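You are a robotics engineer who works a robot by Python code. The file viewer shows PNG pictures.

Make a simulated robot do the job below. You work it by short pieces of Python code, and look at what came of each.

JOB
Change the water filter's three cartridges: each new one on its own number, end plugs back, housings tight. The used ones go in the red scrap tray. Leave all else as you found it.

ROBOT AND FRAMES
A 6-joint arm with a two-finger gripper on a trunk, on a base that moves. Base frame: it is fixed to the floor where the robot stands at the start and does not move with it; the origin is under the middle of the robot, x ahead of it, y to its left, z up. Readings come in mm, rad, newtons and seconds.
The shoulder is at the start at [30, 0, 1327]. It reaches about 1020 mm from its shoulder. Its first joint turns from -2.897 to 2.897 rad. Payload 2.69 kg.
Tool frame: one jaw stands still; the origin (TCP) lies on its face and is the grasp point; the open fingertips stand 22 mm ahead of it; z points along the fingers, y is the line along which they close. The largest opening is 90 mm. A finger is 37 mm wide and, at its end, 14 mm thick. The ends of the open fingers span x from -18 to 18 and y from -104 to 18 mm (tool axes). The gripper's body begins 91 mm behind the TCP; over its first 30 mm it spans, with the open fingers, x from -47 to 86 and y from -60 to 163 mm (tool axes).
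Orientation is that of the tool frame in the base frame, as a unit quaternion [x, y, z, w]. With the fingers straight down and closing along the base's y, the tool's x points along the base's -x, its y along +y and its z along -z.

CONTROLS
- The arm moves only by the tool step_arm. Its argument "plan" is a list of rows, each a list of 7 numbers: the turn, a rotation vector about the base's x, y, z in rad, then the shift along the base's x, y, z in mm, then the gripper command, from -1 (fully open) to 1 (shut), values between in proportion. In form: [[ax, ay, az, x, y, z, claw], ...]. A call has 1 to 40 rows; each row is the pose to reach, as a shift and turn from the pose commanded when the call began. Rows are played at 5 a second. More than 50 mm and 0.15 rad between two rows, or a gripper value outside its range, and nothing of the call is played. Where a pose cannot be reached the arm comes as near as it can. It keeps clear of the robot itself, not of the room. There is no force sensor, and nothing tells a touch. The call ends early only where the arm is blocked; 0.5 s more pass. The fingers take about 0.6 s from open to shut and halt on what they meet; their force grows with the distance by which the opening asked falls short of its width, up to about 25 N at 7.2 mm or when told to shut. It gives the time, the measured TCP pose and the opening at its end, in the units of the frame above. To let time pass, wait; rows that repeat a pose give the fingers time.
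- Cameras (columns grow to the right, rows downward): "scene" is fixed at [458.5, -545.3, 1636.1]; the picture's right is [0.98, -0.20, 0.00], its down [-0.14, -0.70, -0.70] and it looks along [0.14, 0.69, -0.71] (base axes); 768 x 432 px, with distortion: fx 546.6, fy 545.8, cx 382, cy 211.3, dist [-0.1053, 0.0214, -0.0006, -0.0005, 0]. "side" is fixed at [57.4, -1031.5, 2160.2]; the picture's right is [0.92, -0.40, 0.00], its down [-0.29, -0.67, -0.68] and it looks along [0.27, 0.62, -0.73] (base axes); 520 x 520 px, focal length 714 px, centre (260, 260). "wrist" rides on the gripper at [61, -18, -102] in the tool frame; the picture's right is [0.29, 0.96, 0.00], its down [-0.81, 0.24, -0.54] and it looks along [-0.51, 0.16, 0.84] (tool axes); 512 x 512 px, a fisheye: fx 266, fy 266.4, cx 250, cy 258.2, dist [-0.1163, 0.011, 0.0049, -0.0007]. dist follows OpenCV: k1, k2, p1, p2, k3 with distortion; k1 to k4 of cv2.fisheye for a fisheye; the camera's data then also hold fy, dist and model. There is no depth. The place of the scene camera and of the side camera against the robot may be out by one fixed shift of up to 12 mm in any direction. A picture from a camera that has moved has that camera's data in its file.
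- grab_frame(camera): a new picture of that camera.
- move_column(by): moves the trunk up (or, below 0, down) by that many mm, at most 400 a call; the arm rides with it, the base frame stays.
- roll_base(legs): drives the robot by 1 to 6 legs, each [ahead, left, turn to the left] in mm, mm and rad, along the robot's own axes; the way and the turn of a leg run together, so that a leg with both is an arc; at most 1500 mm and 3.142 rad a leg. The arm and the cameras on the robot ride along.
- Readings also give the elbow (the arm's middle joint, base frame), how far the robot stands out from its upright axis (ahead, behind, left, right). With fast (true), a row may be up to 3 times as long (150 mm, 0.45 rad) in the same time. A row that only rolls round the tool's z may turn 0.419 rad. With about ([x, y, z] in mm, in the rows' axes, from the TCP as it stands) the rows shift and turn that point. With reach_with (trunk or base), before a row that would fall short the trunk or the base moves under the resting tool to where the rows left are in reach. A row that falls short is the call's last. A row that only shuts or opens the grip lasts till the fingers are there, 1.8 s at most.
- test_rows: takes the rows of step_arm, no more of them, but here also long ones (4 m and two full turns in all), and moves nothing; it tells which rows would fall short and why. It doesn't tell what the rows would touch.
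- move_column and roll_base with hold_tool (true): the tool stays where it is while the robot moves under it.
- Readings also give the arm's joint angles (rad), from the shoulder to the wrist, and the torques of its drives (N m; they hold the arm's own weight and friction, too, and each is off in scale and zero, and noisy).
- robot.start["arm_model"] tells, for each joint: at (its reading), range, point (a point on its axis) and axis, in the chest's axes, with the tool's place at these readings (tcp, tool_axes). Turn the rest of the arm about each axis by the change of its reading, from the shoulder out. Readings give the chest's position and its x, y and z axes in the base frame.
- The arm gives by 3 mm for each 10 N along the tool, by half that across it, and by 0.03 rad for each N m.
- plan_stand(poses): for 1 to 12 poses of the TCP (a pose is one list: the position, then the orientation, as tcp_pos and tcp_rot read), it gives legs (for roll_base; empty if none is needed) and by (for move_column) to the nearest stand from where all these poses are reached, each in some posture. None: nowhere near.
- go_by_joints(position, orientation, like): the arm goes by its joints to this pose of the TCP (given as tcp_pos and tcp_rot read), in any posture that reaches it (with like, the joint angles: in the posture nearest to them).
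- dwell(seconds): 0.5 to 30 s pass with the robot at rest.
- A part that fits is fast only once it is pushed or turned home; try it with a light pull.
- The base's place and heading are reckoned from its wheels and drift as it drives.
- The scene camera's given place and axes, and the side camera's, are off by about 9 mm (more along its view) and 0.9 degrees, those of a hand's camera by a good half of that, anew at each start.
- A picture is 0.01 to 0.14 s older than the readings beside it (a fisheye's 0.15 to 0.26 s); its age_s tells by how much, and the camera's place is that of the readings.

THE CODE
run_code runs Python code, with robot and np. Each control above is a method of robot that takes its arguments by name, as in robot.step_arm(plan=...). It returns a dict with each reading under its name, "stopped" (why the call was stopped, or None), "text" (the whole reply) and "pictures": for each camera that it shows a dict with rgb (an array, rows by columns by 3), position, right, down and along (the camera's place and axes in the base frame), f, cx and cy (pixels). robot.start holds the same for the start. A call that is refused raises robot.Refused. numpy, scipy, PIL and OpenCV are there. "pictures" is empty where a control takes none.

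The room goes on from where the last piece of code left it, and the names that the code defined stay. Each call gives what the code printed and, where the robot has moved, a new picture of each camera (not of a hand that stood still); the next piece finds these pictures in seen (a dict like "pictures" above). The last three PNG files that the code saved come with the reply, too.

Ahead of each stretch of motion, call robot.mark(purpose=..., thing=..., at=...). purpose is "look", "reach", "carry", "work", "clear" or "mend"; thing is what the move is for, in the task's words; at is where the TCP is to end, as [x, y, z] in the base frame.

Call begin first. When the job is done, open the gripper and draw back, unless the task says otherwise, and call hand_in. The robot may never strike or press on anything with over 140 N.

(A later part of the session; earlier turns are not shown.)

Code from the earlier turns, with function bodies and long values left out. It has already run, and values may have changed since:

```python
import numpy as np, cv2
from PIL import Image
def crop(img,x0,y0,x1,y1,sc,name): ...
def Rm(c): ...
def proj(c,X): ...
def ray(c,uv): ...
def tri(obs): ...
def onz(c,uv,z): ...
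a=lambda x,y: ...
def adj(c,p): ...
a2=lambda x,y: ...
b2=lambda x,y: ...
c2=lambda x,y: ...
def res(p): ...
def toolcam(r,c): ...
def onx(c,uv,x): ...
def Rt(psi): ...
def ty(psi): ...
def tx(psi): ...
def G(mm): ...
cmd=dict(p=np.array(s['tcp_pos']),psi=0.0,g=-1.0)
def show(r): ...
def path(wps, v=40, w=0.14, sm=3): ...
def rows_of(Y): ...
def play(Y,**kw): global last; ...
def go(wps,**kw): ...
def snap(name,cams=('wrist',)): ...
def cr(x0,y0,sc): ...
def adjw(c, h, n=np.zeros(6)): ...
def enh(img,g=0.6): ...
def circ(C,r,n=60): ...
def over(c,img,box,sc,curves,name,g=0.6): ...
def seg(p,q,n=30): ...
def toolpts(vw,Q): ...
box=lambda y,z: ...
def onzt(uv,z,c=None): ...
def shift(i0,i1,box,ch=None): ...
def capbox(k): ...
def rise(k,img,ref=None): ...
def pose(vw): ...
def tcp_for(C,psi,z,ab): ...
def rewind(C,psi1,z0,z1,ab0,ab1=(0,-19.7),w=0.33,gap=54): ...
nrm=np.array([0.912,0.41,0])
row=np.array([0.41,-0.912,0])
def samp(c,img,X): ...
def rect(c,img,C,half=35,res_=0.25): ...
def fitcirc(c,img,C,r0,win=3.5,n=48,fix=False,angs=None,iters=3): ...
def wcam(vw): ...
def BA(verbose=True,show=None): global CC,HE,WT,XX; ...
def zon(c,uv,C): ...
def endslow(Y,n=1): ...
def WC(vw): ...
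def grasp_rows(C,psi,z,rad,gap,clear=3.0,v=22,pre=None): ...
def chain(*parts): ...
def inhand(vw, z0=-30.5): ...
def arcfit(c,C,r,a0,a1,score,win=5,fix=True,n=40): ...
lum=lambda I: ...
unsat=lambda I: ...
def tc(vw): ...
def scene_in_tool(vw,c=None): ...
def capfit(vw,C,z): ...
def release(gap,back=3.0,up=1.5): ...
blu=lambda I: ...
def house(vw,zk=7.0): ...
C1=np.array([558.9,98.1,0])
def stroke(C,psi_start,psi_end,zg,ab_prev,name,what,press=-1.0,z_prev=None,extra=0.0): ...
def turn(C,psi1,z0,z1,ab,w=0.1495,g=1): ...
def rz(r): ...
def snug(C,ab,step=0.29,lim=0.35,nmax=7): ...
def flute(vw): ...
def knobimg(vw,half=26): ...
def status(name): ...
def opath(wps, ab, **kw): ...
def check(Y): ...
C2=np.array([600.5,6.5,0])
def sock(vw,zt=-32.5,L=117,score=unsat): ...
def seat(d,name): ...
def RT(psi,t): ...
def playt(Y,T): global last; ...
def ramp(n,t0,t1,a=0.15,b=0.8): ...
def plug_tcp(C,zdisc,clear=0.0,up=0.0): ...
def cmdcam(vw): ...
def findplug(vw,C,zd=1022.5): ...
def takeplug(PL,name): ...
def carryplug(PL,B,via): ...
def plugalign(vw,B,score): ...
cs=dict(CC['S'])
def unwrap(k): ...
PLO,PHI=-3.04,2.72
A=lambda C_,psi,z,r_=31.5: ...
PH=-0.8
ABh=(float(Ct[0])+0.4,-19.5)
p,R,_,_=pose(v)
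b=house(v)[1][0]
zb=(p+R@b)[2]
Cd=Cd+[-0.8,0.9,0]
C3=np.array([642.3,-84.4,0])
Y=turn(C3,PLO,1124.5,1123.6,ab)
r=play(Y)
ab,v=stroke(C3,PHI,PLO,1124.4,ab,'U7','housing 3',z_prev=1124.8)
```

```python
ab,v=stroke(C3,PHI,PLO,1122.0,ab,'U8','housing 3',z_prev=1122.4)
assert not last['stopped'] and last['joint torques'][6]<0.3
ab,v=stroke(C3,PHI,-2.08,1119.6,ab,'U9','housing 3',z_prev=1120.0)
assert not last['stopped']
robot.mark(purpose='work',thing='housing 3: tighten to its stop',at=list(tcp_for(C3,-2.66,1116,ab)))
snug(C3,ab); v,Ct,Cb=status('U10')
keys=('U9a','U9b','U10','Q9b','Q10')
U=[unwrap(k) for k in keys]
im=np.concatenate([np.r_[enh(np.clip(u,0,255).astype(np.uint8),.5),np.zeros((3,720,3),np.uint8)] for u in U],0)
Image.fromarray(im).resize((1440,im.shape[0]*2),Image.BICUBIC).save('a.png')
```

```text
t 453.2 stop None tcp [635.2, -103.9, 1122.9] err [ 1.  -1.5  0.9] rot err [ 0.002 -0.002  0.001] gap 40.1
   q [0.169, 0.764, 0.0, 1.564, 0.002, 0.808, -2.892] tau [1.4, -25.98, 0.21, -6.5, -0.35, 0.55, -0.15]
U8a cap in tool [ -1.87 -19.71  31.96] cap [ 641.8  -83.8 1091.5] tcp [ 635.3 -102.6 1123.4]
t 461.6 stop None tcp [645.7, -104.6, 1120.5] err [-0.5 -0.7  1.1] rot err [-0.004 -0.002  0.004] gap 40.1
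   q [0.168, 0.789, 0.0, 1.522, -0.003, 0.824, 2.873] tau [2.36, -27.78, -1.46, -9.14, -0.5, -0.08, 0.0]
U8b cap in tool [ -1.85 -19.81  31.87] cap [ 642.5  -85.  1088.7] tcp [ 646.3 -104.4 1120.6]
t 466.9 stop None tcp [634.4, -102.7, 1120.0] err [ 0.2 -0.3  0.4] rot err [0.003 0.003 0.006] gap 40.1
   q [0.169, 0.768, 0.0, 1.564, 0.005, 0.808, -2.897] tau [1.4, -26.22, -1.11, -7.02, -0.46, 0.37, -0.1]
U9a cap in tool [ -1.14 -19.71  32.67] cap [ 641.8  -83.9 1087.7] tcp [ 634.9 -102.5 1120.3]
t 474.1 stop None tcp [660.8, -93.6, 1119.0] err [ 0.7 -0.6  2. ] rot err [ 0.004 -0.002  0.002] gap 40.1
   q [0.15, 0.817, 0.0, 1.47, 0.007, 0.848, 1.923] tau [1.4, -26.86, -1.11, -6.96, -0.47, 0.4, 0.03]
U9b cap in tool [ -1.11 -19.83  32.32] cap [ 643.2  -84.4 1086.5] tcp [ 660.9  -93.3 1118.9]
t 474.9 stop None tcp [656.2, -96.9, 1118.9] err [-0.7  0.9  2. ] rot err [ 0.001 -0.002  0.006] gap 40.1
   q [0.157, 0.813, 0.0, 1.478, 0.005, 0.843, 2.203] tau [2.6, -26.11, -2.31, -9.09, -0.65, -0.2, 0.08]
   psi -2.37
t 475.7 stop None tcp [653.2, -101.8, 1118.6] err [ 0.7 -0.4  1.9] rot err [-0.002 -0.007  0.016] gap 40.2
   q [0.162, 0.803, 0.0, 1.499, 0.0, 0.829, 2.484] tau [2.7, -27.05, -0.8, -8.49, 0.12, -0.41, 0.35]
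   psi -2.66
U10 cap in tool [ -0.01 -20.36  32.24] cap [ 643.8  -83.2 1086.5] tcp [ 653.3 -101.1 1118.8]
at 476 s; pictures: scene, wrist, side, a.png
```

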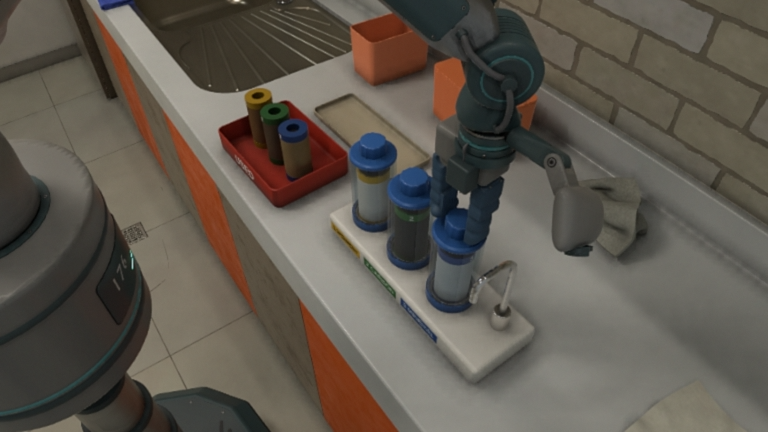

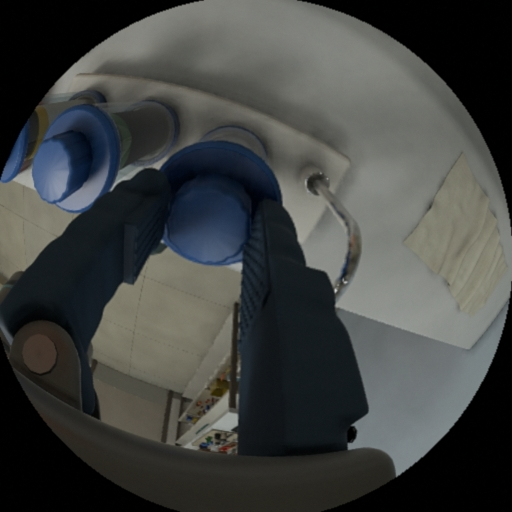

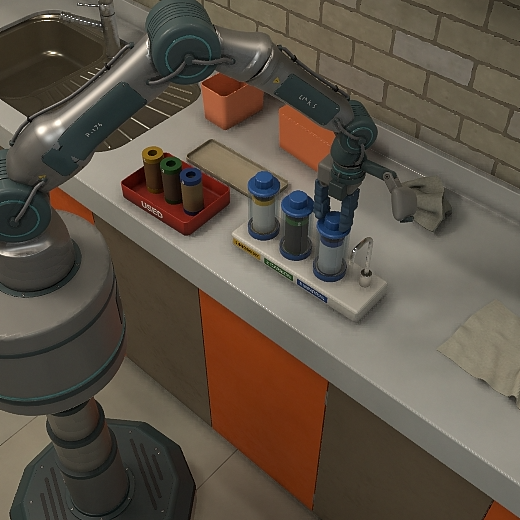

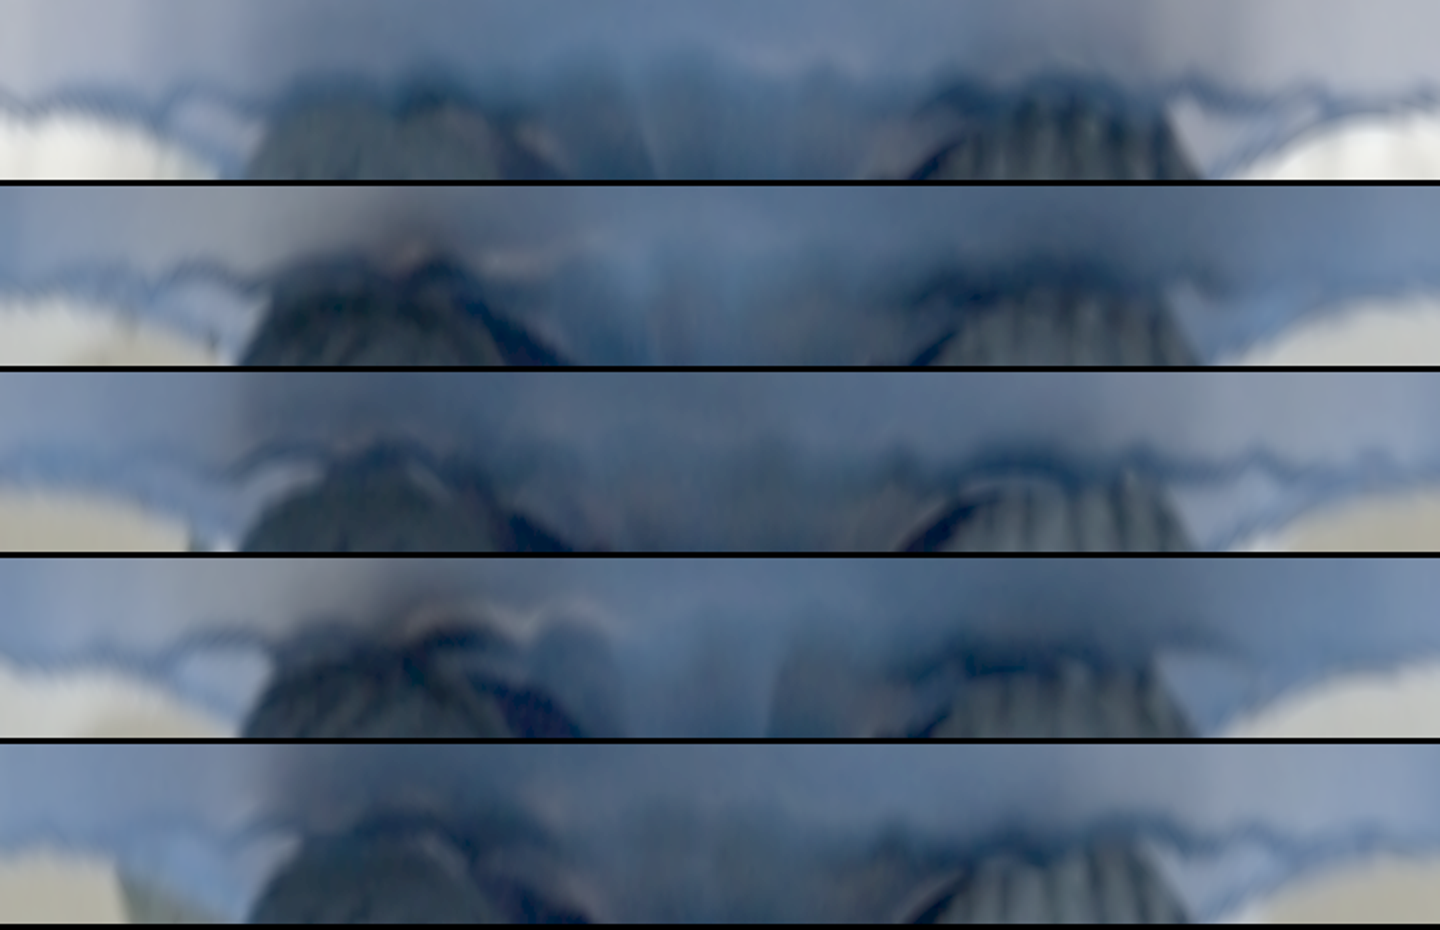

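```python
Yr=release(54,3.5,0); p=Yr[-1,:3]; ps=cmd['psi']
end=np.r_[p[:2]-70*nrm[:2]+30*row[:2],1290]
Y=chain(lambda:Yr,lambda:path([(np.r_[p[:2],1150],ps,G(54),16),(np.r_[p[:2]-8*nrm[:2],1200],ps,G(75),34),(end,ps,-1,34)]))
check(Y); robot.mark(purpose='clear',thing='housing 3',at=list(Y[-1,:3])); r=play(Y)
v=snap('V1',('wrist','scene','side'))
cs['rgb']=v['scene']['rgb']
for C_ in (C1,C2,C3): print('rim',arcfit(cs,[C_[0],C_[1],942],36.5,190,310,blu,win=4))
s0=robot.start['pictures']['scene']['rgb']
im=np.concatenate([enh(s0,.7)[60:400,200:560],enh(v['scene']['rgb'],.7)[60:400,200:560]],1); Image.fromarray(im).resize((im.shape[1]*2,im.shape[0]*2),Image.BICUBIC).save('a.png')
df=np.abs(s0.astype(float)-v['scene']['rgb']).mean(-1); Image.fromarray(np.clip(df*4,0,255).astype(np.uint8)).resize((1536,864)).save('b.png')
im=np.concatenate([enh(robot.start['pictures']['side']['rgb'],.7)[130:330,200:400],enh(v['side']['rgb'],.7)[130:330,200:400]],1); Image.fromarray(im).resize((im.shape[1]*4,im.shape[0]*4),Image.BICUBIC).save('c.png')
```

```text
11 rows; max step 32.9 0.0 every row is in reach
t 478.8 stop None tcp [603.2, -163.2, 1291.1] err [ 0.7 -2.7  1.1] rot err [ 0.002 -0.001 -0.003] gap 88.2
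   q [0.278, 0.518, 0.0, 1.503, 0.005, 1.115, 2.382] tau [0.35, -23.16, -1.38, -9.17, -0.13, 0.11, -0.1]
rim (array([557.78,  97.94, 942.  ]), np.float64(36.5), 0.31)
rim (array([600.23,   5.71, 942.  ]), np.float64(36.5), 0.26)
rim (array([642.29, -85.43, 942.  ]), np.float64(36.5), 0.17)
at 479 s; pictures: scene, wrist, side, a.png, b.png, c.png
```

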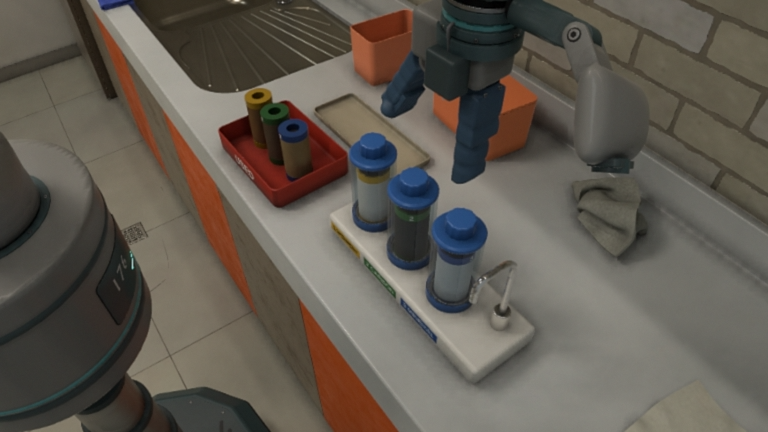

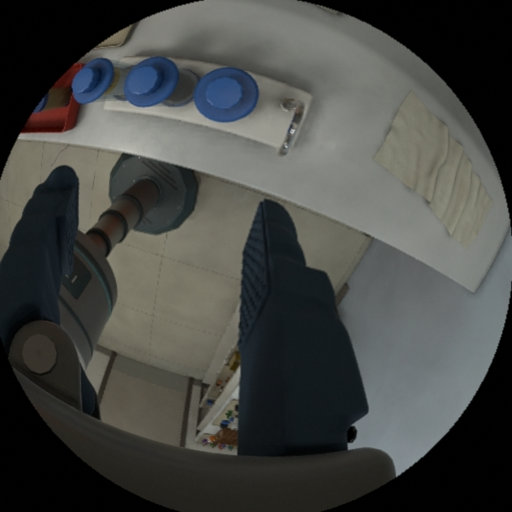

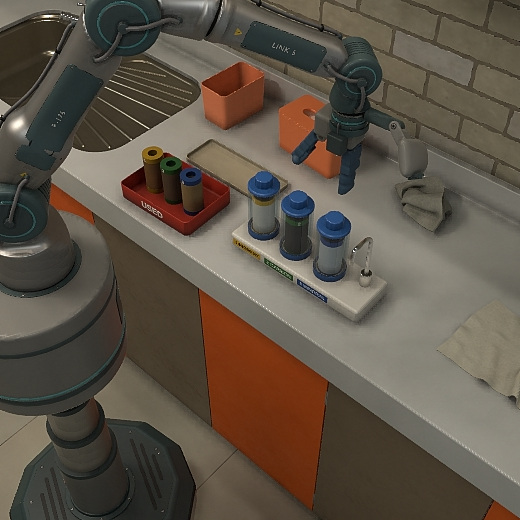

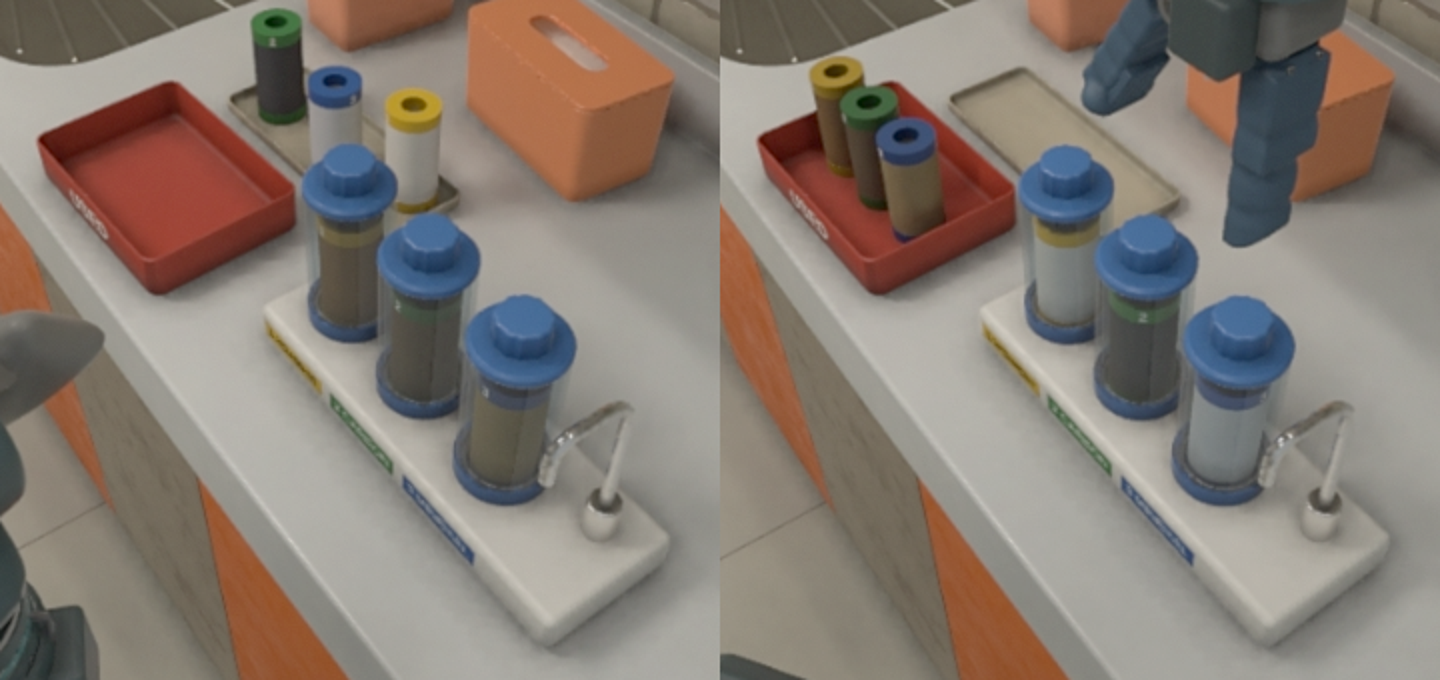

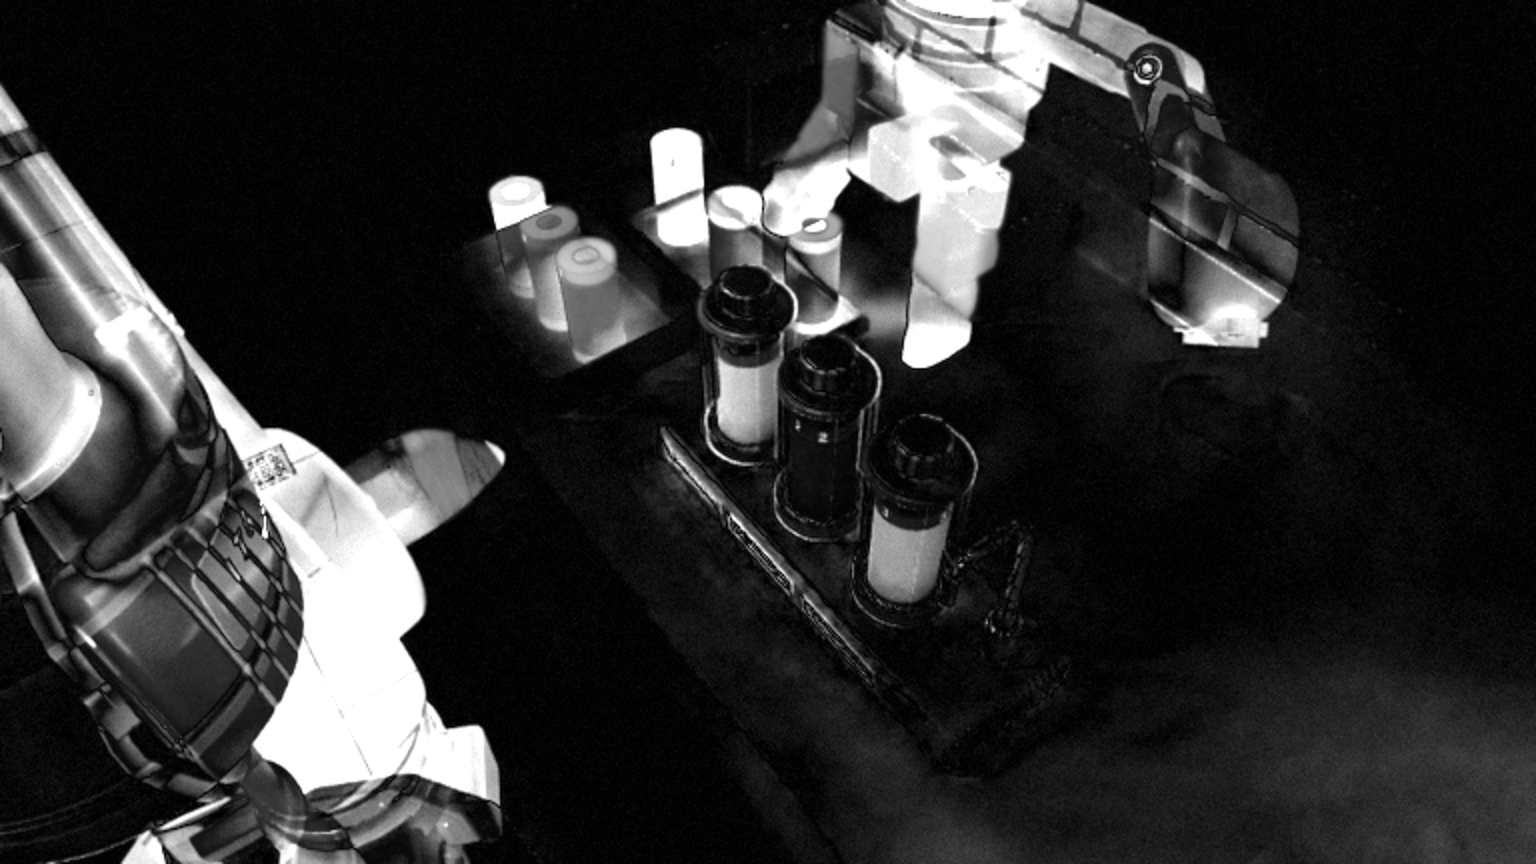

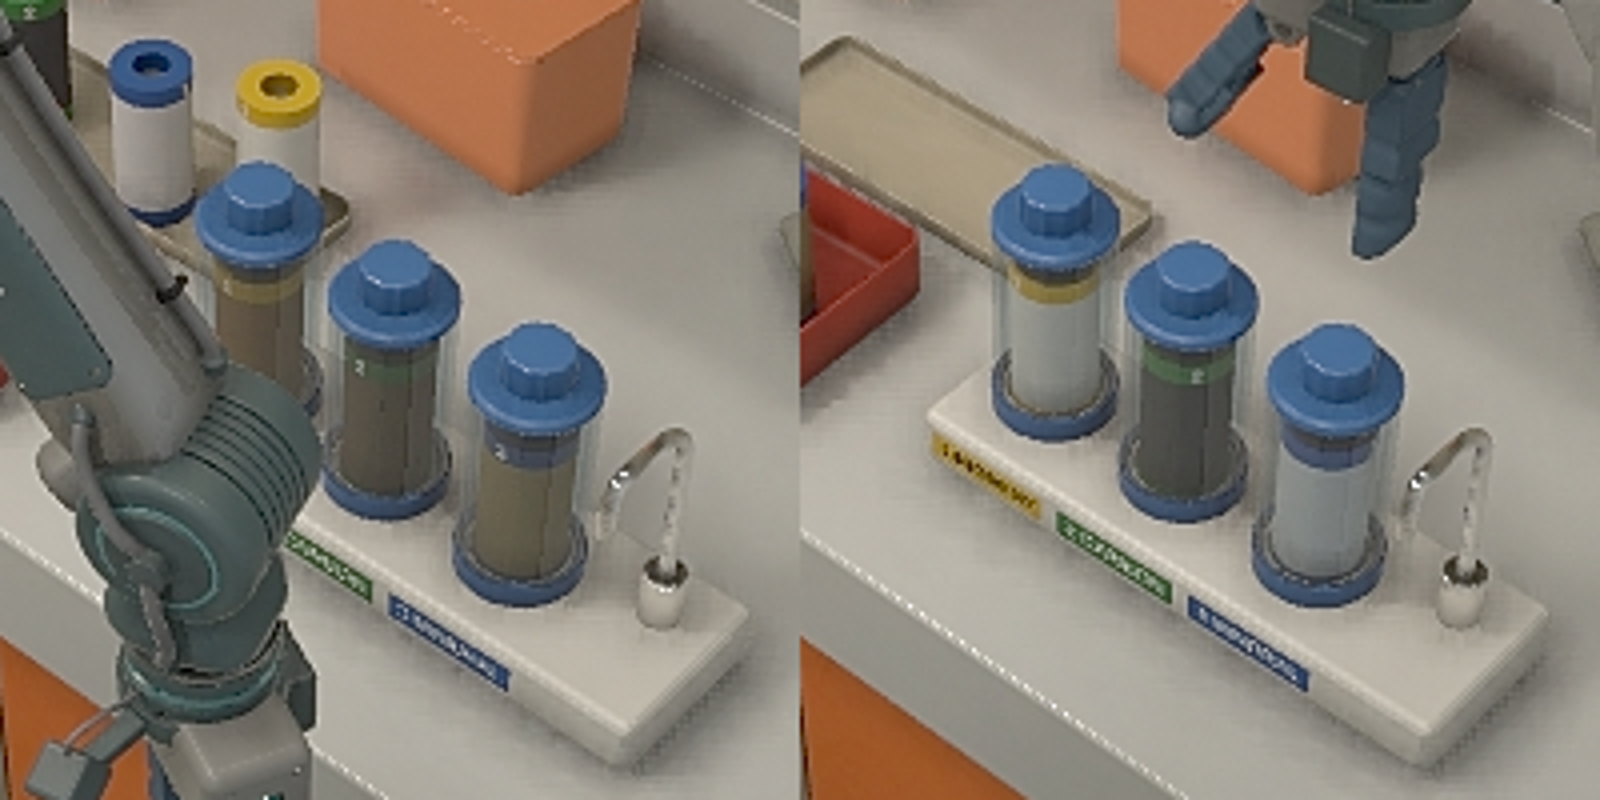

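Request:
hand_in()

```text
Handed in.
```

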